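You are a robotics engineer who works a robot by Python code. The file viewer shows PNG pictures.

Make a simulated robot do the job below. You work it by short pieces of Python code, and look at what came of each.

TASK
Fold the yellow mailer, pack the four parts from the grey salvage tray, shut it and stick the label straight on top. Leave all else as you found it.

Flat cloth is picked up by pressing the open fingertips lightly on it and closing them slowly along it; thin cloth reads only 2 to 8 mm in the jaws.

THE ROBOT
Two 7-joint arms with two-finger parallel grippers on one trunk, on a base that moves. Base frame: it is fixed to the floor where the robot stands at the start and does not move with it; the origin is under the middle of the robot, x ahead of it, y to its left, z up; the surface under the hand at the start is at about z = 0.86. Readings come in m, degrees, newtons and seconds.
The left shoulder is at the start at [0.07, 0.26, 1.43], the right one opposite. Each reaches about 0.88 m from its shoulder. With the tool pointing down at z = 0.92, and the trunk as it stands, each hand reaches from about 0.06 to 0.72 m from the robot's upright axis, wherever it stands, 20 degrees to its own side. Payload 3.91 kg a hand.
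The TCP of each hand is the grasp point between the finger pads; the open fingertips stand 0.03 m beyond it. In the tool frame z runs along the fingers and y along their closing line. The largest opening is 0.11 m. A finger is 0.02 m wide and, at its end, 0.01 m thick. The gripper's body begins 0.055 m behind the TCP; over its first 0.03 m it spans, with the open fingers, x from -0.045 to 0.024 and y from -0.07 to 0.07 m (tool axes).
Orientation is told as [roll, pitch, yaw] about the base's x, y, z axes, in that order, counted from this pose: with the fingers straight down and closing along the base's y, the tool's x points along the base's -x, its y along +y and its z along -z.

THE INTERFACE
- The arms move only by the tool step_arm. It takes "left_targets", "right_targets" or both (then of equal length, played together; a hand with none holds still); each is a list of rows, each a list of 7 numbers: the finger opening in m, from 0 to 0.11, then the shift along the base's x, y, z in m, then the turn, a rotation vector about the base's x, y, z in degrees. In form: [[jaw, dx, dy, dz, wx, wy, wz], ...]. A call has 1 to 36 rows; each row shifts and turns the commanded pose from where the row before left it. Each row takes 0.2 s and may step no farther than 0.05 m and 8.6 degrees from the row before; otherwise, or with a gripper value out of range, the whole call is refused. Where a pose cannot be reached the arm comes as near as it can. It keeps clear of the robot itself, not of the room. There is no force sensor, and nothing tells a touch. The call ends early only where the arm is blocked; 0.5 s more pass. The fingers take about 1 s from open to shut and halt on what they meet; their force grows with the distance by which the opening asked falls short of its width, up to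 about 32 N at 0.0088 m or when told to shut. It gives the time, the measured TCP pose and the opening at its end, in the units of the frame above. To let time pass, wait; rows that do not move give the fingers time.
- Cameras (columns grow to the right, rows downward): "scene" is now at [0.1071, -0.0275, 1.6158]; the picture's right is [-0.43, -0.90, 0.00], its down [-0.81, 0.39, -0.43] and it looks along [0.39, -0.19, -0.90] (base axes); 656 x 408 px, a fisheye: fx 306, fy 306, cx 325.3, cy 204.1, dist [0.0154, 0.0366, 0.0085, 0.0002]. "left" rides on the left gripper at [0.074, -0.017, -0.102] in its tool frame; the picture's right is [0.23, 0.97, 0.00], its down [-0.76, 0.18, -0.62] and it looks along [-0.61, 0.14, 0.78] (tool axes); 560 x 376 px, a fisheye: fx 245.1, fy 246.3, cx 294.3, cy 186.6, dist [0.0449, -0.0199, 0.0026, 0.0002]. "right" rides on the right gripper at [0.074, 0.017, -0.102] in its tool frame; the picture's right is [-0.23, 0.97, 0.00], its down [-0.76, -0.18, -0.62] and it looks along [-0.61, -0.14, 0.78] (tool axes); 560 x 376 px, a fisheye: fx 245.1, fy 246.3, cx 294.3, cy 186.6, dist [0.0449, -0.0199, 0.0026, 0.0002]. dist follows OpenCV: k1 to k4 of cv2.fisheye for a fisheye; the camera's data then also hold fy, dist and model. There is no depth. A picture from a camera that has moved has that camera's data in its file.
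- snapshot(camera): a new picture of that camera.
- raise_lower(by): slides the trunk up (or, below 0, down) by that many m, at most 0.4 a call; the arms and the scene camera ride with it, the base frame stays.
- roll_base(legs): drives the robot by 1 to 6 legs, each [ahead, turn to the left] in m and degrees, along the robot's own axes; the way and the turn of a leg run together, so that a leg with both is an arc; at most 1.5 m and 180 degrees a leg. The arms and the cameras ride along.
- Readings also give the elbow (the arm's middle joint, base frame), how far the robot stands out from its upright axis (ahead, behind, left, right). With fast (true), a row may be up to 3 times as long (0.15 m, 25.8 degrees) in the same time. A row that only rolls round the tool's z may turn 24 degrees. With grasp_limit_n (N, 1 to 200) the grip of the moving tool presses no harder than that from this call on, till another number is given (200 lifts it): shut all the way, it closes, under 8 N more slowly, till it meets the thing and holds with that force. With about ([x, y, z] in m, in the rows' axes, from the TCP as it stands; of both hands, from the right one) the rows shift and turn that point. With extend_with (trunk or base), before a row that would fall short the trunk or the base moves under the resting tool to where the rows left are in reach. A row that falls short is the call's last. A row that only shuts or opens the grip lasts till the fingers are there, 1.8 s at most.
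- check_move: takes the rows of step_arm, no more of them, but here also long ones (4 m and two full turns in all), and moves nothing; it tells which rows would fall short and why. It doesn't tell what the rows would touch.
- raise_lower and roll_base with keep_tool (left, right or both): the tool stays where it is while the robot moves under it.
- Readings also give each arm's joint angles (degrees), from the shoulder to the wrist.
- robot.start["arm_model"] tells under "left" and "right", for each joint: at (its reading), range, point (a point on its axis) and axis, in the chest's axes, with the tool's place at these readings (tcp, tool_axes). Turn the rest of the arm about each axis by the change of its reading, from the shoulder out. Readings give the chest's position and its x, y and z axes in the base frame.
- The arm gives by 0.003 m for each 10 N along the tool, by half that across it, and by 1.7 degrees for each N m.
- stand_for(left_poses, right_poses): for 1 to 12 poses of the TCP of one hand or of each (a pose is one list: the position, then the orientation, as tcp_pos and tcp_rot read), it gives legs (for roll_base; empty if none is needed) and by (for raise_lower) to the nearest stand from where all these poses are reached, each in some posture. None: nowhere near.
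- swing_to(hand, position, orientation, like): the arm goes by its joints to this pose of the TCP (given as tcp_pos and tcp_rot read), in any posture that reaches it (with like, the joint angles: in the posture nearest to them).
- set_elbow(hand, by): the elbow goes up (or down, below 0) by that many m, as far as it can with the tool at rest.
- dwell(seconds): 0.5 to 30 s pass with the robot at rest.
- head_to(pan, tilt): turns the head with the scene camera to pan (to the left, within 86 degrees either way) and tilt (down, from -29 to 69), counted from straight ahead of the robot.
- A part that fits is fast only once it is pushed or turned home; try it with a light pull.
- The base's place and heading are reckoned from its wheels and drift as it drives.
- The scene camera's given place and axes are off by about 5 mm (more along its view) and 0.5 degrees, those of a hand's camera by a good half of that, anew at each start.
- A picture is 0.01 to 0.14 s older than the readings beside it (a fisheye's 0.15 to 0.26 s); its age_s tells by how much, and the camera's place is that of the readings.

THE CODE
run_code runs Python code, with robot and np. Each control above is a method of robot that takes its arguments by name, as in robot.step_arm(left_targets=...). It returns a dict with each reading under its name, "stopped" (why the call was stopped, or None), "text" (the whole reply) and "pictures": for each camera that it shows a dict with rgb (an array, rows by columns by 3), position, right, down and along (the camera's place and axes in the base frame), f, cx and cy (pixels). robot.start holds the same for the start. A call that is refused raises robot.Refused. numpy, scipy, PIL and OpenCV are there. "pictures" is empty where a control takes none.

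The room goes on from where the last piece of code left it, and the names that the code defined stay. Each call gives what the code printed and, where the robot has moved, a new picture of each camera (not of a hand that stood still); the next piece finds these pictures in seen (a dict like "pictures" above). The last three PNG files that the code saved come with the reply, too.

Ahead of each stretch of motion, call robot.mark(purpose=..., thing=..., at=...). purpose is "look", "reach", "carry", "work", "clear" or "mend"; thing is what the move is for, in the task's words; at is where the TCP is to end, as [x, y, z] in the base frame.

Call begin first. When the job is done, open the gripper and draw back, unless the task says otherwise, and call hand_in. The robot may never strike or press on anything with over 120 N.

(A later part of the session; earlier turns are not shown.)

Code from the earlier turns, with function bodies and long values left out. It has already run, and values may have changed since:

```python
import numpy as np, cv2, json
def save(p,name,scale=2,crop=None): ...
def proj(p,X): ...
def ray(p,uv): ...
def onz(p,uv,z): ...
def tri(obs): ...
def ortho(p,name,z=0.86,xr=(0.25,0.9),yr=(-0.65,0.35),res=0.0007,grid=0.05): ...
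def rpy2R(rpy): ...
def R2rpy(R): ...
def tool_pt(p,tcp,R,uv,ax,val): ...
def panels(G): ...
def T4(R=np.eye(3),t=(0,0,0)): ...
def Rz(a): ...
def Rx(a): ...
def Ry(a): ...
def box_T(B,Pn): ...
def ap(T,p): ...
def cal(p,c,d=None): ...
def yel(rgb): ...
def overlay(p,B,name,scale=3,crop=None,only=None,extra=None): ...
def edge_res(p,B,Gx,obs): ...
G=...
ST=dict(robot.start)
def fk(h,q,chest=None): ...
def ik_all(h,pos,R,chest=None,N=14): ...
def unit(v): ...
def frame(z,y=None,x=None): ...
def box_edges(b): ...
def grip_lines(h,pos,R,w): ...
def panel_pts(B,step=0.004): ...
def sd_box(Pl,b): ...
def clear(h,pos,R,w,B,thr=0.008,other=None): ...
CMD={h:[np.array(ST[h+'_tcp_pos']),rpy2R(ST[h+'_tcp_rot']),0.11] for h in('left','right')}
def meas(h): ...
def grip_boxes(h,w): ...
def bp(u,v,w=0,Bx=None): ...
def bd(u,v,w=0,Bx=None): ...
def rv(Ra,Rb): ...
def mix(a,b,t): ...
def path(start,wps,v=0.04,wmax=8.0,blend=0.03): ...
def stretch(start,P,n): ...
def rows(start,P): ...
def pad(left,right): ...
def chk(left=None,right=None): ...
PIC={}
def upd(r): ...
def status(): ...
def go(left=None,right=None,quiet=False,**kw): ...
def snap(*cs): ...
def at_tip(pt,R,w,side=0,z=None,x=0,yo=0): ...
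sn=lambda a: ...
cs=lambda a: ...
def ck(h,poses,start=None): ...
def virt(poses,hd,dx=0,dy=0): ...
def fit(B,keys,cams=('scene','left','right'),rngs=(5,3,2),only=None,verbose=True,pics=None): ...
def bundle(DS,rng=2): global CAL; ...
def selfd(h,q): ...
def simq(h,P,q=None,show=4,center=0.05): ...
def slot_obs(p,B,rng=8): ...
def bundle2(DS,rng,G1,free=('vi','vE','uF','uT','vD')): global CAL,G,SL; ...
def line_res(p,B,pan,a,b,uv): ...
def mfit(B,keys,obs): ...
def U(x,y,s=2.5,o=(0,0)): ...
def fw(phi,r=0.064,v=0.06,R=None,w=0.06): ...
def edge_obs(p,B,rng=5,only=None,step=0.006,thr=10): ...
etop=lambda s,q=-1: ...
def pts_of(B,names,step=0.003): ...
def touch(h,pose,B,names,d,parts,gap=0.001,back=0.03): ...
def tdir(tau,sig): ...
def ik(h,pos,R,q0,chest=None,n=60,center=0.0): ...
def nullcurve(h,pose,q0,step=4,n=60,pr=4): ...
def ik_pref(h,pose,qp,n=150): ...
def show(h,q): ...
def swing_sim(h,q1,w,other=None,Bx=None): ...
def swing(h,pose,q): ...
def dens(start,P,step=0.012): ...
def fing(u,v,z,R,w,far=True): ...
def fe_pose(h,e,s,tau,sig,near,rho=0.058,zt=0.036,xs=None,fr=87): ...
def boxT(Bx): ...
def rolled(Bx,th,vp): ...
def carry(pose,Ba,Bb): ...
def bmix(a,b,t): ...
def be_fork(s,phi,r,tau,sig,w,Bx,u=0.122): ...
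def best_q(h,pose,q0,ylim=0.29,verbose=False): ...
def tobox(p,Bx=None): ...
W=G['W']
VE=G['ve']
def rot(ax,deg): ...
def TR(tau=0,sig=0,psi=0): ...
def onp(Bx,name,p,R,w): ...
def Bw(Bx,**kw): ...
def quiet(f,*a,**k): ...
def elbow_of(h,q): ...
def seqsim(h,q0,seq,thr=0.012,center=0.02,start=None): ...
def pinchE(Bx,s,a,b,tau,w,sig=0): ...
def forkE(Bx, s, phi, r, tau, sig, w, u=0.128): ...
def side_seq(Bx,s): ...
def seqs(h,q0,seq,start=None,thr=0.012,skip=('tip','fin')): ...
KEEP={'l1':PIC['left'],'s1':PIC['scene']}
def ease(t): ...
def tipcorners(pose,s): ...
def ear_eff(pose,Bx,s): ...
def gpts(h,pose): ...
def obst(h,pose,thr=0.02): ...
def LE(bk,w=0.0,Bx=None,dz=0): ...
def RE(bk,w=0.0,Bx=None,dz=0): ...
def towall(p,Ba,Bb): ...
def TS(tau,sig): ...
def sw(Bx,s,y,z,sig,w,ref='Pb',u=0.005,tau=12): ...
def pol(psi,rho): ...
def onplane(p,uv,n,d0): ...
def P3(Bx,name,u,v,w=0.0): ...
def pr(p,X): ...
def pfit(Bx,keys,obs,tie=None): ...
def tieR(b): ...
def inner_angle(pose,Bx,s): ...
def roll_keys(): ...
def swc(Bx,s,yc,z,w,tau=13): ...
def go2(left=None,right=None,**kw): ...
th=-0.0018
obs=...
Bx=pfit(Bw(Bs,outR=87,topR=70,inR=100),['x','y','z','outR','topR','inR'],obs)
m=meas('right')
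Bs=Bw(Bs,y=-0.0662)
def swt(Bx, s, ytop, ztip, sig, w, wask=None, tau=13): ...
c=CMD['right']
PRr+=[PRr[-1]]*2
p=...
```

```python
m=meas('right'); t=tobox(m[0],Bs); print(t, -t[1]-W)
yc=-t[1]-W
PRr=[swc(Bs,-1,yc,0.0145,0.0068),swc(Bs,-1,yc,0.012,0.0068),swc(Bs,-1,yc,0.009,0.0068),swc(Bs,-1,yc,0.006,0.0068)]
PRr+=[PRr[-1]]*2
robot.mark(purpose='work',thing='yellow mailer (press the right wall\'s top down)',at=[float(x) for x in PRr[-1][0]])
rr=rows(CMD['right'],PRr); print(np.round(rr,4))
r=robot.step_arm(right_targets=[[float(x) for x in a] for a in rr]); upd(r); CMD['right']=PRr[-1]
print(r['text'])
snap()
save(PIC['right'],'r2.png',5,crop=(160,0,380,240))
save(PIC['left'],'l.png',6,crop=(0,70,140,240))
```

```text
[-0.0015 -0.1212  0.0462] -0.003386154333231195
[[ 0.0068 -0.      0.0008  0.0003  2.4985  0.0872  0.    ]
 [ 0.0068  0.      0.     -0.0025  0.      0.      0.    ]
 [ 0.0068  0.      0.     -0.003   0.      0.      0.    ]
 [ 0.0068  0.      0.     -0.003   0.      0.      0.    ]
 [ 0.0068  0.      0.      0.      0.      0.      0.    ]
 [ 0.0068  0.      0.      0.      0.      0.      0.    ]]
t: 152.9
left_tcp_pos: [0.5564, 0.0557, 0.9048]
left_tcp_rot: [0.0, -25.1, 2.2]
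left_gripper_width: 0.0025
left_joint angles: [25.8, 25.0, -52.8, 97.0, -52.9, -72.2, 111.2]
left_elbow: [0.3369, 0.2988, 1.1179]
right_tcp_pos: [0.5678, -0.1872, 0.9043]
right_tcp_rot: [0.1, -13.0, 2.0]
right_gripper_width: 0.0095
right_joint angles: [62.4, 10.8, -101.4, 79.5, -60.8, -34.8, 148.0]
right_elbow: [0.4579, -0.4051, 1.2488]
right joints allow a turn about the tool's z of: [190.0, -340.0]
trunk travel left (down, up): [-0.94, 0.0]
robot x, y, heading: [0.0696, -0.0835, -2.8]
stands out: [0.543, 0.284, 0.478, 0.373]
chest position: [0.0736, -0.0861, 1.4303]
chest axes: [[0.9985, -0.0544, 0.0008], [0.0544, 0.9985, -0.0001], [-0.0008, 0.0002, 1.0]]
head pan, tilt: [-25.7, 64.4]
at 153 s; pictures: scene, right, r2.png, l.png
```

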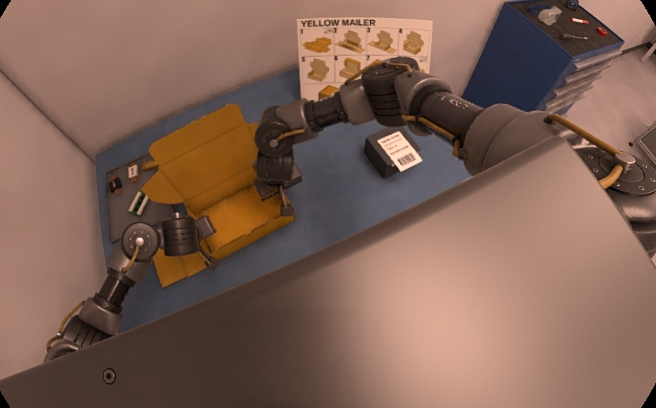

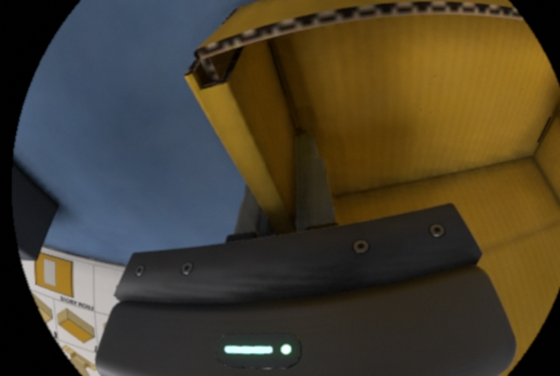

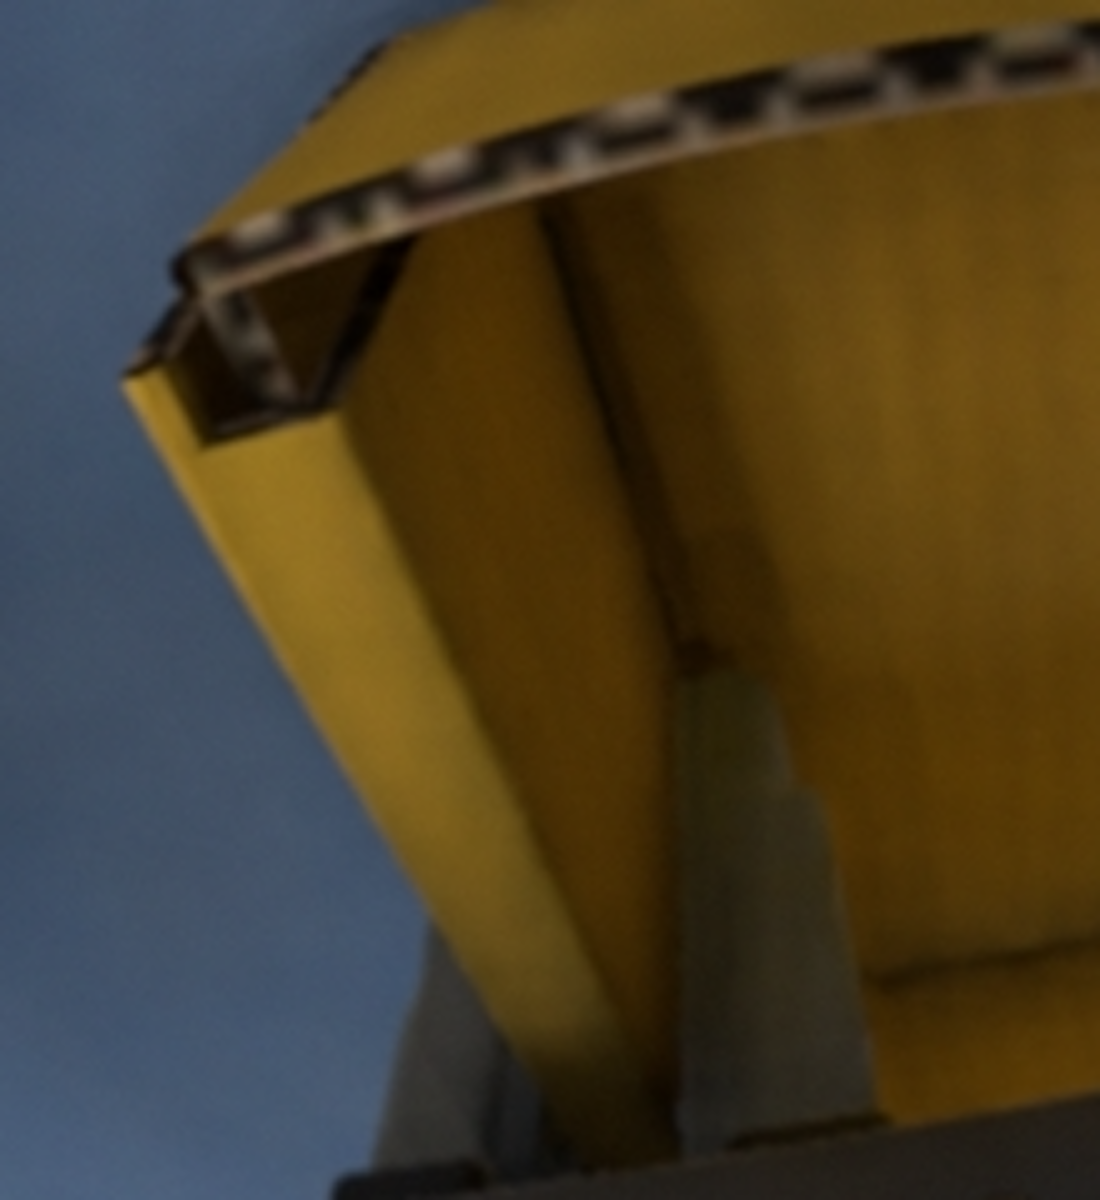

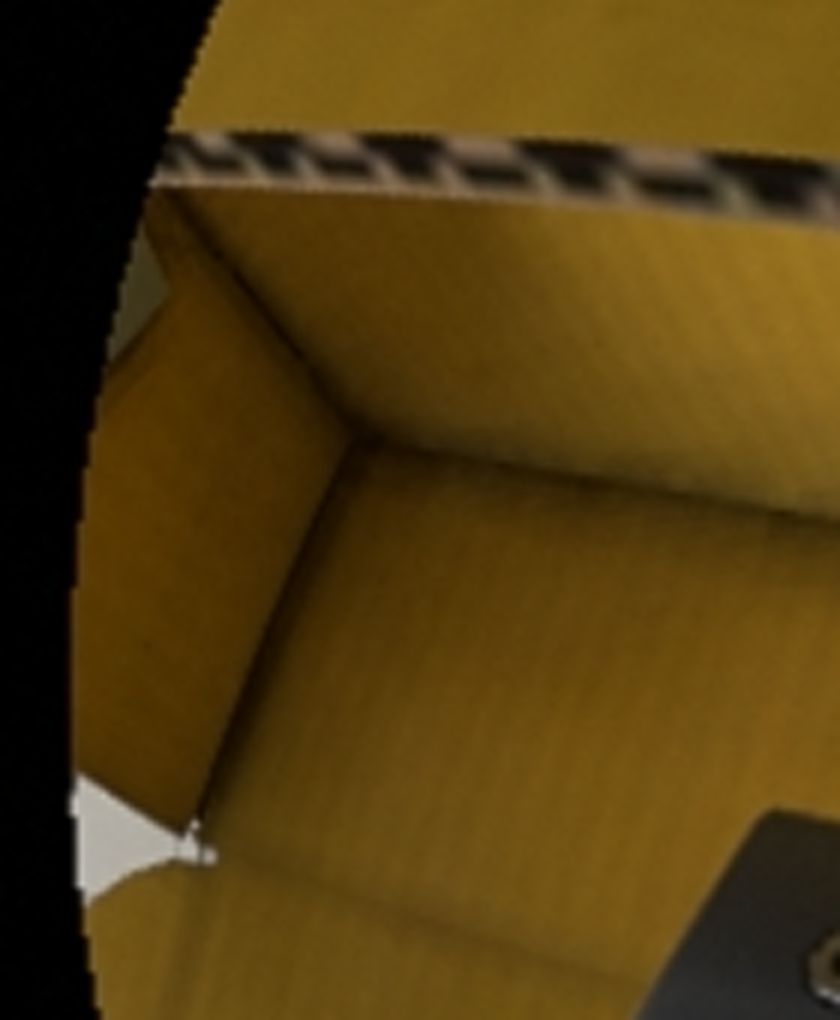

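```python
m=meas('right')
B=Bw(Bs,outR=90,topR=90,inR=90)
B=Bw(B,y=B['y']+(tobox(m[0],B)[1]+W-0.0031))   # wall stack centred between the pads
print(B, tobox(m[0],B))
qL=np.array(ST['left_joint angles']); qR=np.array(ST['right_joint angles'])
gR=[CMD['right'][0]+[0,0,0.0045],CMD['right'][1],0.004]
upL=onp(B,'base',(-0.005,VE+0.004,0.122),TR(22,-6),0.022)
for (x,y,yaw) in [(0.565,-0.18,2),(0.565,-0.22,2),(0.565,-0.19,12),(0.59,-0.20,8)]:
    Bs=Bw(B,x=x,y=y,yaw=yaw); Bsr=rolled(Bs,7.5,-W)
    print('==',x,y,yaw)
    seqs('right',qR,[('roll',carry(gR,B,Bsr),None),('flat',carry(gR,B,Bs),None)],start=gR)
    sq=[('up',upL,None),('out',sw(Bs,1,0.173,0.06,31,0.0,tau=14),None),('K0',sw(Bs,1,0.14,0.015,32,0.0,tau=14),None),('K1',sw(Bs,1,0.093,0.07,42,0.0,tau=14),None),('K3',sw(Bs,1,0.012,0.121,42,0.052,tau=14),None),('K6',sw(Bs,1,0.004,0.07,38,0.058,'Po',tau=14),None),('K7',sw(Bs,1,0.002,0.045,0,0.05,'Po',tau=14),None),('K8',sw(Bs,1,0.008,0.013,-5,0.016,'Po',tau=14),None)]
    seqs('left',qL,sq,start=CMD['left']); print(obst('right',carry(gR,B,Bsr),0.05))
```

```text
{'x': 0.5655, 'y': np.float64(-0.065700007702684), 'z': np.float64(0.8612866685442374), 'yaw': 2.0, 'front': 87, 'feR': 86, 'feL': 89.5, 'beL': 90, 'back': 88.5, 'lid': -2.5, 'beR': 90, 'outR': 90, 'topR': 90, 'inR': 90} [-0.0019 -0.1215  0.043 ]
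== 0.565 -0.18 2
roll     [ 56  32 -91  88 -51 -30 129] e0.0000 self 0.096 elb [ 0.4  -0.54  1.24] wr [ 0.54 -0.37  1.15] 
flat     [ 57  28 -90  86 -60 -37 133] e0.0000 self 0.089 elb [ 0.41 -0.51  1.24] wr [ 0.54 -0.34  1.16] 
up       [ 48  31 -71 108 -81 -54 156] e0.0000 self 0.073 elb [0.43 0.32 1.21] wr [0.52 0.11 1.22] 
out      [ 33  51 -61 101 -43 -18 120] e0.0000 self 0.105 elb [0.32 0.44 1.22] wr [0.49 0.29 1.16] 
K0       [ 30  45 -63  93 -38 -18 115] e0.0000 self 0.105 elb [0.33 0.41 1.19] wr [0.49 0.26 1.11] 
K1       [ 30  44 -59  99 -38 -14 120] e0.0000 self 0.107 elb [0.33 0.41 1.19] wr [0.49 0.25 1.13] 
K3       [ 34  38 -59 104 -43 -23 127] e0.0000 self 0.102 elb [0.36 0.37 1.18] wr [0.5  0.19 1.16] 
K6       [ 36  29 -61 100 -47 -32 129] e0.0000 self 0.094 elb [0.38 0.32 1.16] wr [0.52 0.13 1.15] 
K7       [ 53   5 -79  78 -83 -51 160] e0.0000 self 0.076 elb [0.46 0.16 1.21] wr [ 0.56 -0.06  1.18] 
K8       [ 51   5 -81  72 -80 -53 155] e0.0000 self 0.073 elb [0.46 0.15 1.2 ] wr [ 0.56 -0.05  1.15] 
[]
== 0.565 -0.22 2
roll     [ 56  37 -90  88 -50 -28 124] e0.0000 self 0.098 elb [ 0.38 -0.57  1.25] wr [ 0.53 -0.41  1.15] 
flat     [ 56  33 -90  87 -58 -36 129] e0.0000 self 0.091 elb [ 0.4  -0.54  1.24] wr [ 0.54 -0.38  1.16] 
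up       [ 48  31 -71 108 -81 -54 156] e0.0000 self 0.073 elb [0.43 0.32 1.21] wr [0.52 0.11 1.22] 
out      [ 33  46 -61 102 -45 -23 122] e0.0000 self 0.102 elb [0.34 0.42 1.2 ] wr [0.5  0.25 1.15] 
K0       [ 31  40 -63  94 -39 -23 116] e0.0000 self 0.102 elb [0.34 0.38 1.17] wr [0.5  0.23 1.1 ] 
K1       [ 31  40 -60  99 -38 -19 121] e0.0000 self 0.105 elb [0.34 0.38 1.17] wr [0.5  0.21 1.13] 
K3       [ 34  33 -59 102 -44 -27 128] e0.0000 self 0.099 elb [0.37 0.34 1.16] wr [0.51 0.15 1.15] 
K6       [ 36  23 -60  97 -47 -35 129] e0.0000 self 0.091 elb [0.39 0.28 1.15] wr [0.52 0.09 1.15] 
K7       [ 50  -1 -73  71 -83 -56 155] e0.0000 self 0.070 elb [0.45 0.12 1.2 ] wr [ 0.56 -0.09  1.18] 
K8       [ 48  -2 -73  65 -79 -59 148] e0.0000 self 0.065 elb [0.44 0.11 1.18] wr [ 0.56 -0.08  1.14] 
[]
== 0.565 -0.19 12
roll     [ 60  31 -96  82 -48 -22 117] e0.0000 self 0.103 elb [ 0.41 -0.53  1.26] wr [ 0.56 -0.38  1.16] 
flat     [ 62  28 -98  83 -53 -30 122] e0.0000 self 0.097 elb [ 0.43 -0.51  1.26] wr [ 0.56 -0.35  1.16] 
up       [ 48  31 -71 108 -81 -54 156] e0.0000 self 0.073 elb [0.43 0.32 1.21] wr [0.52 0.11 1.22] 
out      [ 23  53 -60 113 -35 -32 128] e0.0000 self 0.094 elb [0.29 0.45 1.21] wr [0.43 0.27 1.14] 
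K0       [ 21  46 -61 105 -29 -32 120] e0.0000 self 0.095 elb [0.29 0.41 1.17] wr [0.43 0.24 1.09] 
K1       [ 21  45 -58 110 -28 -28 124] e0.0000 self 0.097 elb [0.29 0.41 1.17] wr [0.43 0.23 1.12] 
K3       [ 26  37 -58 112 -37 -37 131] e0.0000 self 0.090 elb [0.33 0.37 1.15] wr [0.45 0.17 1.15] 
K6       [ 29  26 -58 106 -43 -45 133] e0.0000 self 0.081 elb [0.35 0.3  1.13] wr [0.48 0.11 1.14] 
K7       [ 53   2 -81  76 -83 -51 171] e0.0102 self 0.076 elb [0.46 0.14 1.2 ] wr [ 0.55 -0.08  1.18] 
K8       [ 52   1 -84  71 -83 -52 171] e0.0035 self 0.076 elb [0.46 0.13 1.2 ] wr [ 0.54 -0.08  1.15] 
[]
== 0.59 -0.2 8
roll     [ 60  31 -95  79 -49 -21 118] e0.0000 self 0.103 elb [ 0.41 -0.53  1.26] wr [ 0.57 -0.39  1.16] 
flat     [ 61  27 -96  79 -54 -28 123] e0.0000 self 0.097 elb [ 0.43 -0.51  1.26] wr [ 0.57 -0.36  1.16] 
up       [ 48  31 -71 108 -81 -54 156] e0.0000 self 0.073 elb [0.43 0.32 1.21] wr [0.52 0.11 1.22] 
out      [ 30  49 -59 105 -42 -26 126] e0.0000 self 0.099 elb [0.32 0.43 1.2 ] wr [0.48 0.27 1.15] 
K0       [ 27  42 -61  96 -36 -26 119] e0.0000 self 0.100 elb [0.32 0.4  1.17] wr [0.48 0.24 1.1 ] 
K1       [ 28  42 -58 102 -35 -22 123] e0.0000 self 0.102 elb [0.32 0.39 1.17] wr [0.48 0.22 1.12] 
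K3       [ 32  34 -57 104 -41 -30 130] e0.0000 self 0.096 elb [0.35 0.35 1.16] wr [0.5  0.17 1.15] 
K6       [ 34  24 -57  98 -46 -38 130] e0.0000 self 0.088 elb [0.38 0.29 1.14] wr [0.51 0.1  1.15] 
K7       [ 51   0 -73  70 -83 -55 159] e0.0000 self 0.072 elb [0.46 0.13 1.2 ] wr [ 0.57 -0.08  1.18] 
K8       [ 49   0 -73  64 -80 -59 153] e0.0000 self 0.067 elb [0.45 0.12 1.19] wr [ 0.57 -0.07  1.14] 
[]
at 153 s; pictures: none, as the robot has not moved
```

```python
Bs=Bw(B,x=0.575,y=-0.19,yaw=2); Bsr=rolled(Bs,7.5,-W)
tw=16
outL=sw(Bs,1,0.175,0.075,31,0.0,tau=tw)
q=quiet(ik_pref,'left',outL,np.array([20,25,-25,98,-55,-35,90.])); q=q if isinstance(q,np.ndarray) else q[0]
nullcurve('left',outL,q,step=4,n=30,pr=3)
sq=[('K0',sw(Bs,1,0.14,0.015,32,0.0,tau=tw),None),('K1',sw(Bs,1,0.093,0.07,42,0.0,tau=tw),None),('K3',sw(Bs,1,0.012,0.121,42,0.052,tau=tw),None),('K6',sw(Bs,1,0.004,0.07,38,0.058,'Po',tau=tw),None),('K7',sw(Bs,1,0.002,0.045,0,0.05,'Po',tau=tw),None),('K8',sw(Bs,1,0.008,0.013,-5,0.016,'Po',tau=tw),None)]
for qq in [[10,20,-12,100,-58,-45,75.],[8,10,0,100,-58,-55,60.],[8,0,15,100,-55,-65,40.]]:
    q=ik('left',outL[0],outL[1],np.array(qq))[0]; show('left',q)
    seqs('left',q,sq,start=outL)
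```

```text
[ 12  26  -5  98 -82 -37 105] self 0.089 elb [0.269 0.326 1.103]
[ 13  31 -12  99 -75 -34 107] self 0.093 elb [0.273 0.351 1.117]
[ 15  35 -20 100 -69 -30 110] self 0.096 elb [0.279 0.374 1.134]
[ 19  41 -31 101 -61 -27 113] self 0.099 elb [0.291 0.4   1.159]
[ 22  45 -39 102 -56 -24 116] self 0.101 elb [0.302 0.415 1.178]
[ 27  48 -48 102 -50 -22 119] self 0.102 elb [0.313 0.426 1.197]
[ 32  50 -57 103 -45 -21 121] self 0.103 elb [0.325 0.434 1.216]
[ 37  52 -66 103 -40 -19 123] self 0.104 elb [0.337 0.44  1.233]
[ 43  53 -75 104 -36 -18 126] self 0.105 elb [0.349 0.444 1.25 ]
[ 48  53 -84 104 -31 -17 128] self 0.106 elb [0.362 0.445 1.267]
[ 54  53 -94 104 -27 -16 130] self 0.106 elb [0.375 0.444 1.283]
[  60   53 -103  104  -22  -16  132] self 0.106 elb [0.388 0.442 1.299]
[  66   52 -112  104  -17  -15  135] self 0.107 elb [0.401 0.437 1.314]
left [ 12  26  -6  98 -81 -37 105] self 0.09 elb [0.269 0.33  1.105]
K0       [ 11  26 -17  89 -62 -34  94] e0.0000 self 0.092 elb [0.26 0.32 1.1 ] wr [0.49 0.26 1.08] 
K1       [ 13  26 -19  96 -63 -27 104] e0.0000 self 0.098 elb [0.27 0.32 1.1 ] wr [0.49 0.25 1.11] 
K3       [ 18  23 -27 101 -63 -34 114] e0.0000 self 0.093 elb [0.3 0.3 1.1] wr [0.51 0.19 1.14] 
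K6       [ 22  17 -34  97 -60 -42 114] e0.0000 self 0.084 elb [0.33 0.26 1.1 ] wr [0.51 0.12 1.14] 
K7       [ 49   3 -72  75 -83 -58 154] e0.0000 self 0.068 elb [0.45 0.15 1.19] wr [ 0.56 -0.06  1.18] 
K8       [ 47   3 -72  70 -79 -61 147] e0.0000 self 0.063 elb [0.44 0.15 1.18] wr [ 0.56 -0.05  1.14] 
left [ 12  25  -3  98 -83 -38 104] self 0.089 elb [0.268 0.321 1.1  ]
K0       [ 11  25 -16  89 -63 -35  93] e0.0000 self 0.092 elb [0.26 0.32 1.1 ] wr [0.49 0.26 1.08] 
K1       [ 13  26 -18  95 -64 -28 103] e0.0000 self 0.098 elb [0.27 0.32 1.1 ] wr [0.49 0.25 1.11] 
K3       [ 18  23 -26 100 -63 -34 114] e0.0000 self 0.093 elb [0.3 0.3 1.1] wr [0.51 0.19 1.14] 
K6       [ 22  17 -34  97 -60 -42 114] e0.0000 self 0.084 elb [0.33 0.25 1.1 ] wr [0.51 0.12 1.14] 
K7       [ 49   3 -72  75 -83 -58 154] e0.0000 self 0.068 elb [0.45 0.15 1.19] wr [ 0.56 -0.06  1.18] 
K8       [ 47   3 -72  70 -79 -61 147] e0.0000 self 0.063 elb [0.44 0.15 1.18] wr [ 0.56 -0.05  1.14] 
left [ 12  25  -4  98 -82 -38 105] self 0.089 elb [0.269 0.323 1.101]
K0       [ 11  25 -16  89 -63 -35  93] e0.0000 self 0.092 elb [0.26 0.32 1.1 ] wr [0.49 0.26 1.08] 
K1       [ 13  26 -18  96 -64 -28 104] e0.0000 self 0.098 elb [0.27 0.32 1.1 ] wr [0.49 0.25 1.11] 
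K3       [ 18  23 -26 100 -63 -34 114] e0.0000 self 0.093 elb [0.3 0.3 1.1] wr [0.51 0.19 1.14] 
K6       [ 22  17 -34  97 -60 -42 114] e0.0000 self 0.084 elb [0.33 0.26 1.1 ] wr [0.51 0.12 1.14] 
K7       [ 49   3 -72  75 -83 -58 154] e0.0000 self 0.068 elb [0.45 0.15 1.19] wr [ 0.56 -0.06  1.18] 
K8       [ 47   3 -72  70 -79 -61 147] e0.0000 self 0.063 elb [0.44 0.15 1.18] wr [ 0.56 -0.05  1.14]
at 153 s; pictures: none, as the robot has not moved
```

```python
for (x,y,yaw,tw,te) in [(0.575,-0.20,2,28,20),(0.58,-0.20,8,26,21),(0.585,-0.21,5,30,21)]:
    Bs=Bw(B,x=x,y=y,yaw=yaw); Bsr=rolled(Bs,7.5,-W)
    outL=sw(Bs,1,0.175,0.075,31,0.0,tau=tw)
    sq=[('K0',sw(Bs,1,0.14,0.015,32,0.0,tau=tw),Bsr),('K1',sw(Bs,1,0.093,0.07,42,0.0,tau=tw),None),('K3',sw(Bs,1,0.012,0.121,42,0.052,tau=tw),Bw(Bs,outL=85)),('K6',sw(Bs,1,0.004,0.07,38,0.058,'Po',tau=tw-2),Bw(Bs,outL=90,topL=30,inL=30)),('K7',sw(Bs,1,0.002,0.045,0,0.05,'Po',tau=te),None),('K8',sw(Bs,1,0.008,0.013,-5,0.016,'Po',tau=te),Bw(Bs,outL=90,topL=65,inL=110))]
    for qq in [[4,15,0,100,-65,-55,75.]]:
        q=ik('left',outL[0],outL[1],np.array(qq))[0]; print('==',x,y,yaw,tw); show('left',q)
        seqs('left',q,sq,start=outL)
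    seqs('right',qR,[('roll',carry(gR,B,Bsr),None),('flat',carry(gR,B,Bs),None)],start=gR)
```

```text
== 0.575 -0.2 2 28
left [  2  15   8 106 -72 -47  88] self 0.08 elb [0.204 0.267 1.066]
K0       [ -1  10   2  96 -53 -44  69] e0.0000 self 0.082 elb [0.18 0.24 1.06] wr [0.42 0.24 1.05] []
K1       [  1   9   3 101 -61 -41  82] e0.0000 self 0.086 elb [0.2  0.23 1.06] wr [0.43 0.22 1.08] 
K3       [  3   4  -4 106 -60 -49  87] e0.0000 self 0.077 elb [0.21 0.19 1.06] wr [0.44 0.16 1.1 ] []
K6       [  5   0 -12 102 -49 -57  80] e0.0000 self 0.067 elb [0.22 0.16 1.06] wr [0.44 0.1  1.09] []
K7       [ 22   0 -42  87 -33 -90  80] e0.0000 self 0.026 elb [0.32 0.14 1.09] wr [ 0.49 -0.03  1.11] 
K8       [ 25   3 -49  82 -31 -87  83] e0.0000 self 0.029 elb [0.33 0.16 1.09] wr [ 0.49 -0.02  1.09] [('car+', 'outL', 11.4), ('body', 'outL', 10.0), ('car+', 'topL', 10.8), ('car-', 'topL', 11.8), ('body', 'topL', 7.1), ('car+', 'inL', 11.1), ('car-', 'inL', 11.8), ('body', 'inL', 7.0)]
roll     [ 57  34 -91  86 -51 -28 125] e0.0000 self 0.098 elb [ 0.4  -0.55  1.25] wr [ 0.54 -0.39  1.15] 
flat     [ 57  29 -90  85 -58 -35 130] e0.0000 self 0.091 elb [ 0.41 -0.52  1.24] wr [ 0.55 -0.36  1.16] 
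== 0.58 -0.2 8 26
left [ -3  13   8 112 -71 -50  93] self 0.075 elb [0.175 0.26  1.062]
K0       [ -6   8   3 101 -50 -48  70] e0.0000 self 0.078 elb [0.15 0.22 1.05] wr [0.39 0.22 1.05] []
K1       [ -4   5   4 106 -59 -45  83] e0.0000 self 0.081 elb [0.17 0.21 1.05] wr [0.4  0.21 1.07] 
K3       [ -1   0  -2 109 -57 -54  85] e0.0000 self 0.071 elb [0.18 0.17 1.05] wr [0.41 0.15 1.1 ] []
K6       [  3  -2 -13 104 -42 -61  78] e0.0000 self 0.063 elb [0.2  0.15 1.05] wr [0.43 0.08 1.09] []
K7       [ 23   1 -48  88 -21 -91  79] e0.0000 self 0.023 elb [0.32 0.14 1.09] wr [ 0.47 -0.04  1.11] 
K8       [ 24   3 -53  83 -20 -90  81] e0.0000 self 0.025 elb [0.33 0.16 1.09] wr [ 0.47 -0.03  1.08] [('car+', 'outL', 10.7), ('body', 'outL', 9.3), ('car+', 'topL', 10.3), ('car-', 'topL', 11.3), ('body', 'topL', 6.3), ('car+', 'inL', 10.6), ('car-', 'inL', 11.4), ('body', 'inL', 6.3)]
roll     [ 60  32 -94  81 -49 -22 119] e0.0000 self 0.102 elb [ 0.41 -0.54  1.26] wr [ 0.56 -0.39  1.16] 
flat     [ 61  28 -96  81 -54 -30 124] e0.0000 self 0.096 elb [ 0.42 -0.52  1.26] wr [ 0.56 -0.36  1.16] 
== 0.585 -0.21 5 30
left [ -2  12   7 109 -64 -50  84] self 0.076 elb [0.178 0.25  1.06 ]
K0       [ -5   6   3  99 -45 -46  63] e0.0000 self 0.078 elb [0.16 0.21 1.05] wr [0.39 0.21 1.04] []
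K1       [ -3   3   4 104 -55 -45  76] e0.0000 self 0.082 elb [0.17 0.19 1.05] wr [0.4  0.2  1.07] 
K3       [ -1  -1  -3 107 -50 -53  77] e0.0000 self 0.072 elb [0.18 0.16 1.05] wr [0.41 0.14 1.09] []
K6       [  2  -2 -16 103 -33 -59  69] e0.0000 self 0.065 elb [0.2  0.14 1.05] wr [0.42 0.07 1.09] []
K7       [ 23   0 -49  86 -13 -90  70] e0.0000 self 0.025 elb [0.32 0.14 1.09] wr [ 0.47 -0.04  1.11] 
K8       [ 25   2 -54  81 -12 -88  72] e0.0000 self 0.027 elb [0.33 0.15 1.09] wr [ 0.47 -0.04  1.08] [('car+', 'outL', 10.7), ('body', 'outL', 9.3), ('car+', 'topL', 10.3), ('car-', 'topL', 11.3), ('body', 'topL', 6.3), ('car+', 'inL', 10.6), ('car-', 'inL', 11.4), ('body', 'inL', 6.3)]
roll     [ 59  33 -93  82 -49 -24 121] e0.0000 self 0.101 elb [ 0.4  -0.55  1.26] wr [ 0.56 -0.4   1.16] 
flat     [ 60  29 -94  82 -55 -31 125] e0.0000 self 0.095 elb [ 0.42 -0.52  1.25] wr [ 0.56 -0.37  1.16]
at 153 s; pictures: none, as the robot has not moved
```

```python
Bs=Bw(B,x=0.575,y=-0.18,yaw=2); Bsr=rolled(Bs,7.5,-W); tw=28
l0=[CMD['left'][0]+[0,0,0.002],CMD['left'][1],0.0]; l1=[l0[0].copy(),l0[1],0.02]
upL=onp(B,'base',(-0.012,VE-0.002,0.122),TR(29,-3),0.02)
Pl=path(l1,[upL],v=0.028,wmax=6); print(len(Pl))
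n=8
Pl=Pl+[Pl[-1]]*(n+3-len(Pl)); 
ts=[0,0,0]+[ease((i+1)/n) for i in range(n)]
Bt=[rolled(bmix(B,Bs,t),7.5*t**1.5,-W) for t in ts]
l1=[CMD['left'][0].copy(),CMD['left'][1],0.02]
gR0=[CMD['right'][0].copy(),CMD['right'][1],0.004]
PLl=[l1]+Pl; PRr=[gR0]+[carry(gR,B,b_) for b_ in Bt]
PLl+=[PLl[-1]]; PRr+=[PRr[-1]]
for a_,b_,Bx in zip(PLl[1:],PRr[1:],Bt):
    print(np.round(a_[0],3),clear('left',*a_,Bx,thr=0.014,other=('right',*b_)),obst('right',b_))
simq('right',PRr,show=6); q=simq('left',PLl,show=4)
chk(PLl,PRr)
```

```text
3
[0.555 0.055 0.931] [('tip+', 'feL', 8.6), ('fin+', 'feL', 9.4), ('tip-', 'feL', 11.1), ('fin-', 'feL', 11.3), ('tip+', 'beL', 9.1), ('tip-', 'beL', 10.6)] []
[0.552 0.055 0.957] [('tip+', 'feL', 8.6), ('tip-', 'feL', 13.9), ('tip+', 'beL', 11.9)] []
[0.549 0.054 0.983] [] []
[0.549 0.054 0.983] [] []
[0.549 0.054 0.983] [] []
[0.549 0.054 0.983] [] []
[0.549 0.054 0.983] [] []
[0.549 0.054 0.983] [] []
[0.549 0.054 0.983] [] []
[0.549 0.054 0.983] [] []
[0.549 0.054 0.983] [] []
right 0 [ 60  11 -98  78 -61 -36 145] e 0.0 0.0 self 0.09 elb [ 0.45 -0.41  1.24]
right 6 [ 55  18 -87  81 -64 -41 136] e 0.0 0.0 self 0.086 elb [ 0.43 -0.45  1.22]
right 12 [ 51  31 -81  85 -56 -33 123] e 0.0 0.0 self 0.094 elb [ 0.39 -0.53  1.22]
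left 0 [ 26  25 -53  97 -52 -72 111] e 0.0 0.0 self 0.049 elb [0.34 0.3  1.12]
left 4 [  7   4  -9 112 -67 -89  82] e 0.0 0.0 self 0.027 elb [0.23 0.19 1.06]
left 8 [  6   6 -12 113 -59 -88  77] e 0.0 0.0 self 0.027 elb [0.23 0.2  1.06]
left 12 [  6   6 -12 113 -58 -88  76] e 0.0 0.0 self 0.027 elb [0.23 0.2  1.06]
check 13 rows: every row is in reach
at 153 s; pictures: scene
```

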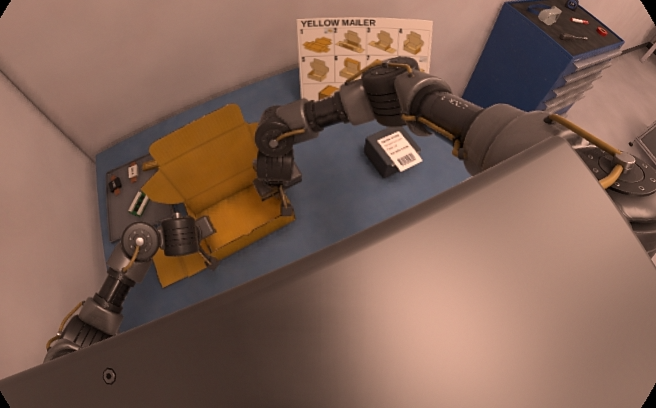

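```python
robot.mark(purpose='reach',thing='yellow mailer (left side wall; right hand tips the box)',at=[float(x) for x in PLl[-1][0]])
go(PLl,PRr)
snap()
Bx=Bw(Bsr,back=84)
overlay(PIC['scene'],Bx,'s.png',4,crop=(110,70,390,300))
overlay(PIC['left'],Bx,'l.png',2)
overlay(PIC['right'],Bx,'r.png',2)
```

```text
NOTE ["left joints allow a turn about the tool's z of: [260.0, -180.0]", "right joints allow a turn about the tool's z of: [200.0, -320.0]"]
left [0.5478 0.0535 0.9823] [-3.0, -28.9, 1.9] w 0.0194 err mm [-1.5 -0.2 -1. ] deg [-0.   0.1 -0.1] q [7.8, -0.5, -2.9, 111.3, -82.6, -91.0, 89.5] elb [0.2392, 0.1636, 1.0566]
right [ 0.5767 -0.3088  0.9029] [7.6, -12.9, 0.7] w 0.0091 err mm [-1.  -1.6 -0.4] deg [-0.1 -0.   0.4] q [62.4, 31.0, -101.0, 87.4, -47.0, -26.2, 132.1] elb [0.4192, -0.5363, 1.2649]
t 156.2 chest [0.0743, -0.084, 1.4285]
at 156 s; pictures: scene, right, left, s.png, l.png, r.png
```

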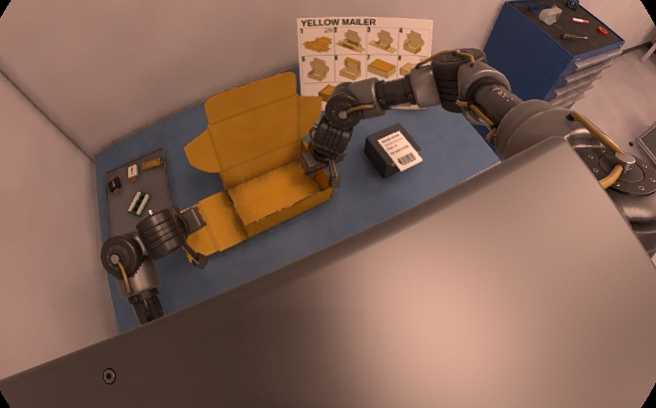

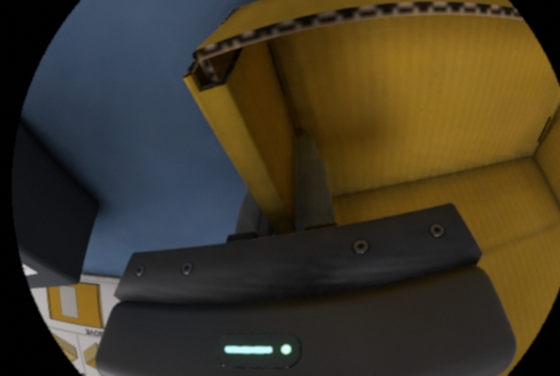

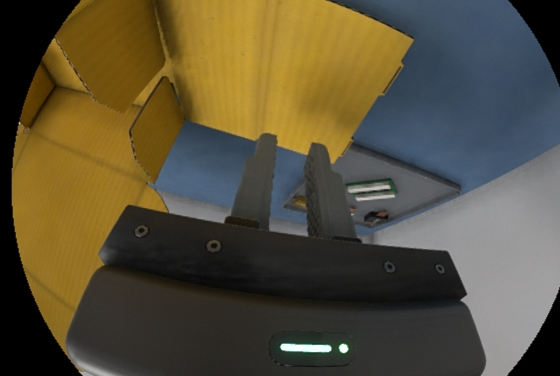

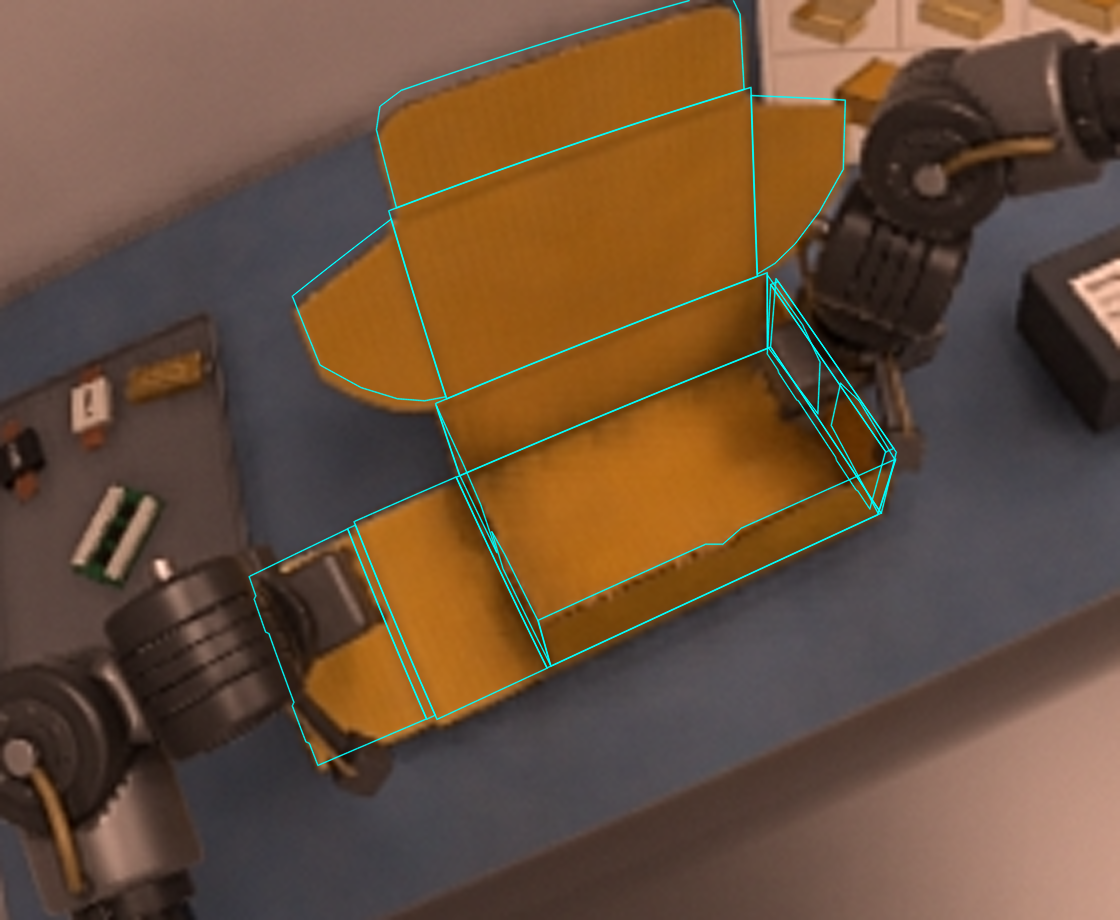

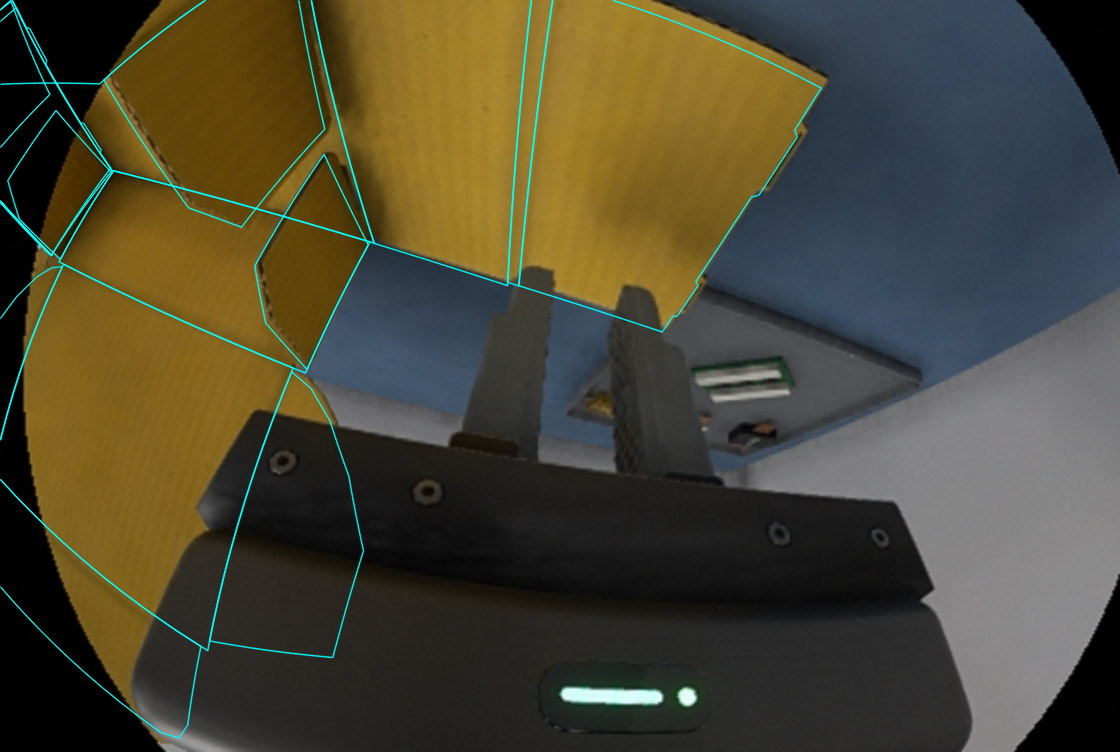

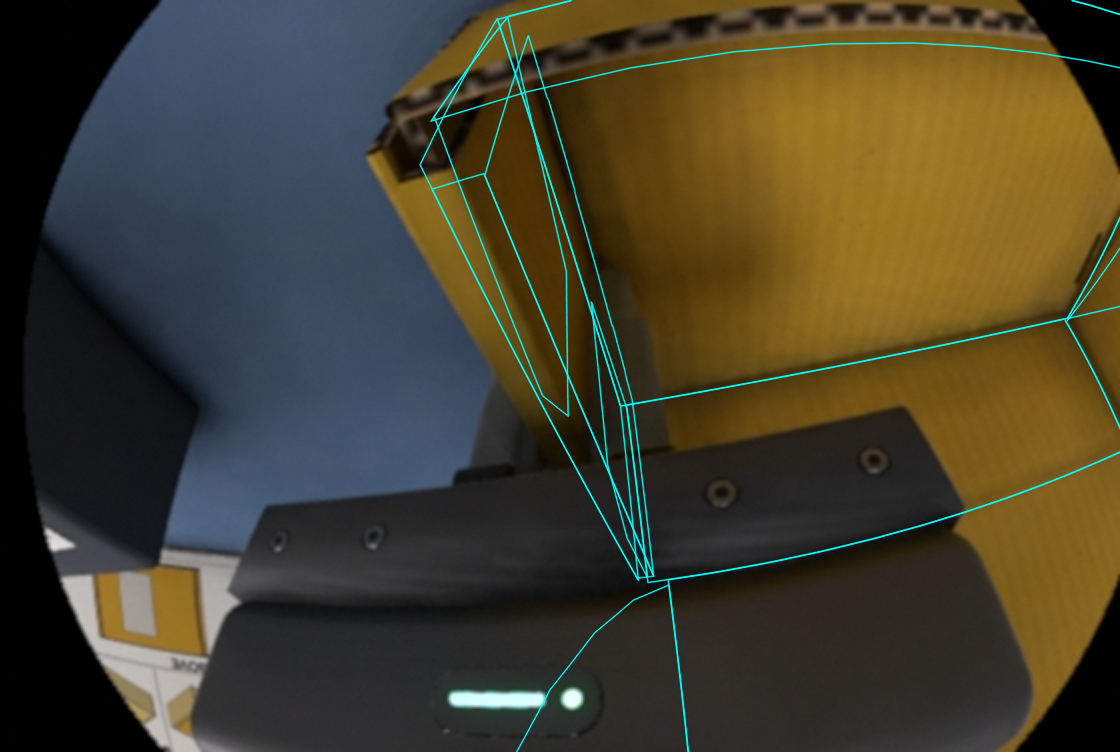

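```python
KEEP['s6']=PIC['scene']; KEEP['l6']=PIC['left']
Bx=Bw(Bsr,back=87,outL=1)
Bf=fit(Bx,['x','y','yaw','outL'],only=['outL','topL','inL'],cams=('scene','left'),rngs=(6,4,2))
Bs0=dict(Bs)
Bs=Bw(Bs,x=Bs['x']+Bf['x']-Bsr['x'],y=Bs['y']+(Bf['y']-Bsr['y'])*0.7,yaw=(Bs['yaw']+Bf['yaw'])/2,back=87)
t=tobox(P3(Bf,'inL',0.005,G['vi']),Bs); print('tip',t[1]-W,t[2],Bs)
uL=0.012
def swL(y,z,sg,w,ref='Pb',tau=28,Bx=None): return sw(Bs if Bx is None else Bx,1,y,z,sg,w,ref,u=uL,tau=tau)
P0=path(CMD['left'],[swL(0.168,0.085,22,0.0),swL(0.170,0.055,31,0.0)],v=0.025,wmax=7,blend=0.015)
K=[(7.5,0.160,0.036,34,0),(7.5,0.147,0.020,36,0),(7.5,0.138,0.014,37,0),(6.3,0.133,0.023,39,0),(4.3,0.124,0.038,41,0),(2,*pol(26,0.121),43,0),(0.5,*pol(37,0.117),44,0),(0,*pol(47,0.115),44,0.004),(0,*pol(57,0.114),44,0.018),(0,*pol(67,0.115),44,0.034),(0,*pol(76,0.118),44,0.046)]
P1=[swL(y,z,sg,w) for ro,y,z,sg,w in K]
RK=roll_keys()
P2=[swL(y,z,min(sg,43),w,ref,tau=28-7*min(1,max(0,(i-3)/6))) for i,(ref,y,z,sg,w) in enumerate(RK)]
PLl=P0+P1+P2[:7]
ros=[7.5]*len(P0)+[k[0] for k in K]+[0]*7
PRr=[carry(gR,B,rolled(Bs0,ro,-W)) for ro in ros]
for i,ro in enumerate(ros):
    if ro==0: PRr[i][0]=PRr[i][0]-[0,0,0.001]
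for i,(ro,a_,b_) in enumerate(zip(ros,PLl,PRr)):
    j=i-len(P0)-len(P1)
    if j>=0:
        g_,d2=inner_angle(a_,Bs,1); Bx=Bw(Bs,outL=min(90,80+5*j),topL=max(0,g_-90)/2,inL=max(0,g_-90)/2)
    else:
        k=i-len(P0); Bx=rolled(Bw(Bs,outL=Bf['outL'] if k<3 else np.degrees(np.arctan2(K[k][2],K[k][1]))+ (8 if k<6 else 1)-ro*3),ro,-W); g_=d2=''
    print(i,ro,np.round(a_[0],3),g_,d2,clear('left',*a_,Bx,thr=0.01,other=('right',*b_)),obst('left',a_))
simq('left',PLl,show=2)
chk(PLl,PRr)
```

```text
{'scene': 17, 'left': 26} med 0.14 {'x': 0.5725, 'y': -0.18, 'yaw': 2.1047, 'outL': -0.5665}
tip 0.15648621543639474 0.05177734306556103 {'x': np.float64(0.5724344655751825), 'y': np.float64(-0.17923009924426112), 'z': np.float64(0.8612866685442374), 'yaw': 2.0523531645257305, 'front': 87, 'feR': 86, 'feL': 89.5, 'beL': 90, 'back': 87, 'lid': -2.5, 'beR': 90, 'outR': 90, 'topR': 90, 'inR': 90}
0 7.5 [0.552 0.076 0.98 ]   [] []
1 7.5 [0.555 0.098 0.977]   [] []
2 7.5 [0.558 0.12  0.974]   [] []
3 7.5 [0.559 0.134 0.961]   [] []
4 7.5 [0.559 0.138 0.939]   [] []
5 7.5 [0.559 0.13  0.918]   [] []
6 7.5 [0.56  0.117 0.902]   [('fin-', 'inL', 6.8)] []
7 7.5 [0.56  0.109 0.895]   [('tip-', 'inL', 8.5), ('fin-', 'inL', 3.7), ('tip+', 'TABLE', 5.1)] []
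8 6.3 [0.56  0.104 0.903]   [('tip+', 'inL', 1.5), ('fin+', 'inL', 1.6), ('tip-', 'inL', -4.2), ('fin-', 'inL', 0.7)] []
9 4.3 [0.56  0.096 0.917]   [('tip+', 'inL', 4.1), ('fin+', 'inL', 4.1), ('tip-', 'inL', -2.3), ('fin-', 'inL', -4.1)] []
10 2 [0.561 0.081 0.931]   [('tip-', 'inL', 5.0), ('fin-', 'inL', -1.7)] []
11 0.5 [0.562 0.066 0.948]   [('tip+', 'inL', 4.1), ('fin+', 'inL', 3.4), ('tip-', 'inL', -3.3), ('fin-', 'inL', -4.0)] []
12 0 [0.562 0.053 0.961]   [('tip-', 'inL', 2.0), ('fin-', 'inL', -1.2)] []
13 0 [0.562 0.041 0.967]   [('tip-', 'inL', 2.3), ('fin-', 'inL', 3.9)] []
14 0 [0.563 0.03  0.972]   [('tip-', 'inL', 2.1), ('fin-', 'inL', 9.1)] []
15 0 [0.563 0.018 0.976]   [('tip-', 'inL', 2.6)] []
16 0 [0.564 0.004 0.982] 69 0.042 [('tip-', 'inL', -4.2), ('fin-', 'inL', 3.6)] []
17 0 [ 0.564 -0.01   0.989] 91 0.048 [('tip-', 'inL', -3.7), ('fin-', 'inL', 0.9)] []
18 0 [ 0.565 -0.027  0.989] 111 0.051 [('tip-', 'inL', -0.3)] []
19 0 [ 0.565 -0.043  0.983] 130 0.052 [('tip-', 'inL', -0.6)] []
20 0 [ 0.566 -0.054  0.974] 149 0.045 [('tip+', 'outL', 4.5), ('tip+', 'topL', 7.8), ('tip-', 'inL', 0.1)] []
21 0 [ 0.567 -0.06   0.969] 161 0.046 [('tip+', 'outL', 3.6), ('tip+', 'topL', 8.7), ('tip-', 'inL', 0.3), ('tip+', 'beL', 8.8)] []
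22 0 [ 0.568 -0.065  0.964] 175 0.047 [('tip+', 'outL', 3.1), ('tip+', 'topL', 8.9), ('tip-', 'inL', 1.1), ('tip+', 'beL', 6.4)] []
left 0 [  4  -2   6 113 -74 -84  75] e 0.0 0.0 self 0.033 elb [0.22 0.16 1.05]
left 2 [ 11 -22  46 109 -83 -82  46] e 0.0092 1.6 self 0.037 elb [0.24 0.05 1.08]
left 3 [ 14 -22  54 103 -83 -78  41] e 0.0172 3.0 self 0.039 elb [0.26 0.05 1.08]
left 4 [  4   2  27 100 -83 -53  73] e 0.0 0.0 self 0.072 elb [0.21 0.19 1.05]
left 6 [  1   4  20  92 -68 -45  65] e 0.0 0.0 self 0.08 elb [0.19 0.2  1.05]
left 8 [  0   5  16  92 -66 -41  67] e 0.0 0.0 self 0.084 elb [0.19 0.21 1.05]
left 10 [  1   7  11  96 -67 -38  77] e 0.0 0.0 self 0.089 elb [0.2  0.22 1.05]
left 12 [  2   9   5 102 -65 -39  86] e 0.0 0.0 self 0.087 elb [0.2  0.23 1.06]
left 14 [  2  10   0 104 -62 -41  89] e 0.0 0.0 self 0.086 elb [0.21 0.23 1.06]
left 16 [  4   9  -5 106 -60 -45  91] e 0.0 0.0 self 0.081 elb [0.22 0.22 1.06]
left 18 [  5   6  -8 106 -58 -50  90] e 0.0 0.0 self 0.076 elb [0.22 0.2  1.06]
left 20 [  6   3 -12 103 -51 -55  83] e 0.0 0.0 self 0.07 elb [0.23 0.18 1.06]
left 22 [ 10   2 -20 101 -46 -70  81] e 0.0 0.0 self 0.052 elb [0.25 0.17 1.06]
check 23 rows: left hand would fall short: row 2, 3, 4 (row 2: the arm would meet the robot's body; short by 0.008 m and 2.0 degrees; another posture of the arm reaches the last pose; with extend_with the robot looks for a place from which the rows are in reach)
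at 156 s; pictures: scene
```

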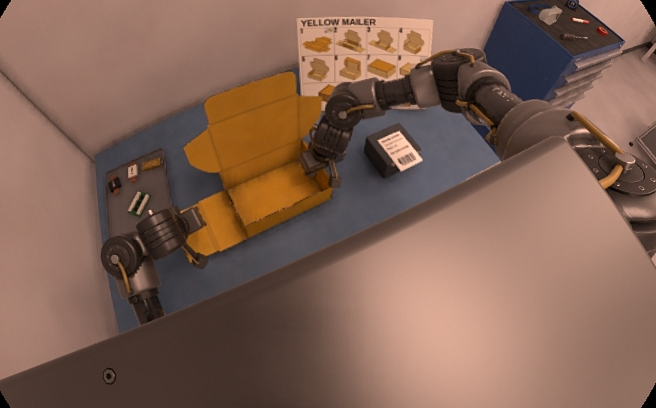

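```python
for ta,tb,sa in [(36,33,18),(34,32,10),(40,35,20)]:
    P0=path(CMD['left'],[swL(0.168,0.078,sa,0.0,tau=ta),swL(0.170,0.052,29,0.0,tau=tb)],v=0.025,wmax=7,blend=0.015)
    P1=[swL(y,z,sg,w,tau=max(28,tb-2*(i+1))) for i,(ro,y,z,sg,w) in enumerate(K)]
    PLl=P0+P1+P2[:7]
    ros=[7.5]*len(P0)+[k[0] for k in K]+[0]*7
    PRr=[carry(gR,B,rolled(Bs0,ro,-W)) for ro in ros]
    print('==',ta,tb,sa,[clear('left',*a_,rolled(Bw(Bs,outL=-0.5),7.5,-W),thr=0.01) for a_ in PLl[:len(P0)+3]])
    simq('left',PLl[:10],show=2)
    chk(PLl,PRr)
```

```text
== 36 33 18 [[], [], [], [], [], [], [('fin-', 'inL', 6.9)], [('tip-', 'inL', 8.6), ('fin-', 'inL', 3.9), ('tip+', 'TABLE', 5.1)]]
left 0 [  8  15 -15 114 -68 -79  95] e 0.0 0.0 self 0.041 elb [0.24 0.26 1.07]
left 2 [  3  31 -23 115 -38 -59  86] e 0.0 0.0 self 0.065 elb [0.22 0.35 1.1 ]
left 4 [  0  33 -19 106 -38 -38  87] e 0.0 0.0 self 0.088 elb [0.2  0.37 1.11]
left 6 [  2  30 -20  97 -39 -28  86] e 0.0 0.0 self 0.098 elb [0.21 0.35 1.1 ]
left 8 [  3  29 -20  95 -41 -26  88] e 0.0 0.0 self 0.099 elb [0.21 0.35 1.1 ]
left 9 [  3  29 -19  97 -42 -26  90] e 0.0 0.0 self 0.1 elb [0.21 0.35 1.1 ]
check 23 rows: every row is in reach
== 34 32 10 [[], [], [], [], [], [], [], [('fin-', 'inL', 6.9)], [('tip-', 'inL', 8.6), ('fin-', 'inL', 3.9), ('tip+', 'TABLE', 5.1)]]
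left 0 [  7  10 -11 113 -71 -83  91] e 0.0 0.0 self 0.035 elb [0.24 0.23 1.06]
left 2 [  6  29 -23 114 -46 -67  89] e 0.0 0.0 self 0.056 elb [0.23 0.34 1.1 ]
left 4 [  2  32 -19 109 -41 -48  88] e 0.0 0.0 self 0.078 elb [0.21 0.36 1.1 ]
left 6 [  1  31 -17 101 -41 -31  88] e 0.0 0.0 self 0.095 elb [0.2  0.36 1.1 ]
left 8 [  2  29 -19  95 -40 -27  85] e 0.0 0.0 self 0.098 elb [0.21 0.34 1.09]
left 9 [  2  29 -18  95 -41 -26  87] e 0.0 0.0 self 0.099 elb [0.21 0.34 1.09]
check 24 rows: every row is in reach
== 40 35 20 [[], [], [], [], [], [], [('fin-', 'inL', 6.9)], [('tip-', 'inL', 8.6), ('fin-', 'inL', 3.9), ('tip+', 'TABLE', 5.1)]]
left 0 [ 11  21 -24 114 -62 -76  99] e 0.0 0.0 self 0.043 elb [0.26 0.29 1.08]
left 2 [  6  38 -37 116 -19 -57  83] e 0.0 0.0 self 0.068 elb [0.23 0.39 1.12]
left 4 [  4  41 -34 107 -24 -36  91] e 0.0 0.0 self 0.09 elb [0.22 0.41 1.14]
left 6 [  6  38 -35  98 -26 -25  92] e 0.0 0.0 self 0.1 elb [0.23 0.39 1.12]
left 8 [  8  37 -35  96 -30 -22  95] e 0.0 0.0 self 0.102 elb [0.24 0.38 1.12]
left 9 [  8  37 -34  98 -31 -22  97] e 0.0 0.0 self 0.102 elb [0.24 0.38 1.12]
check 23 rows: every row is in reach
at 156 s; pictures: scene
```

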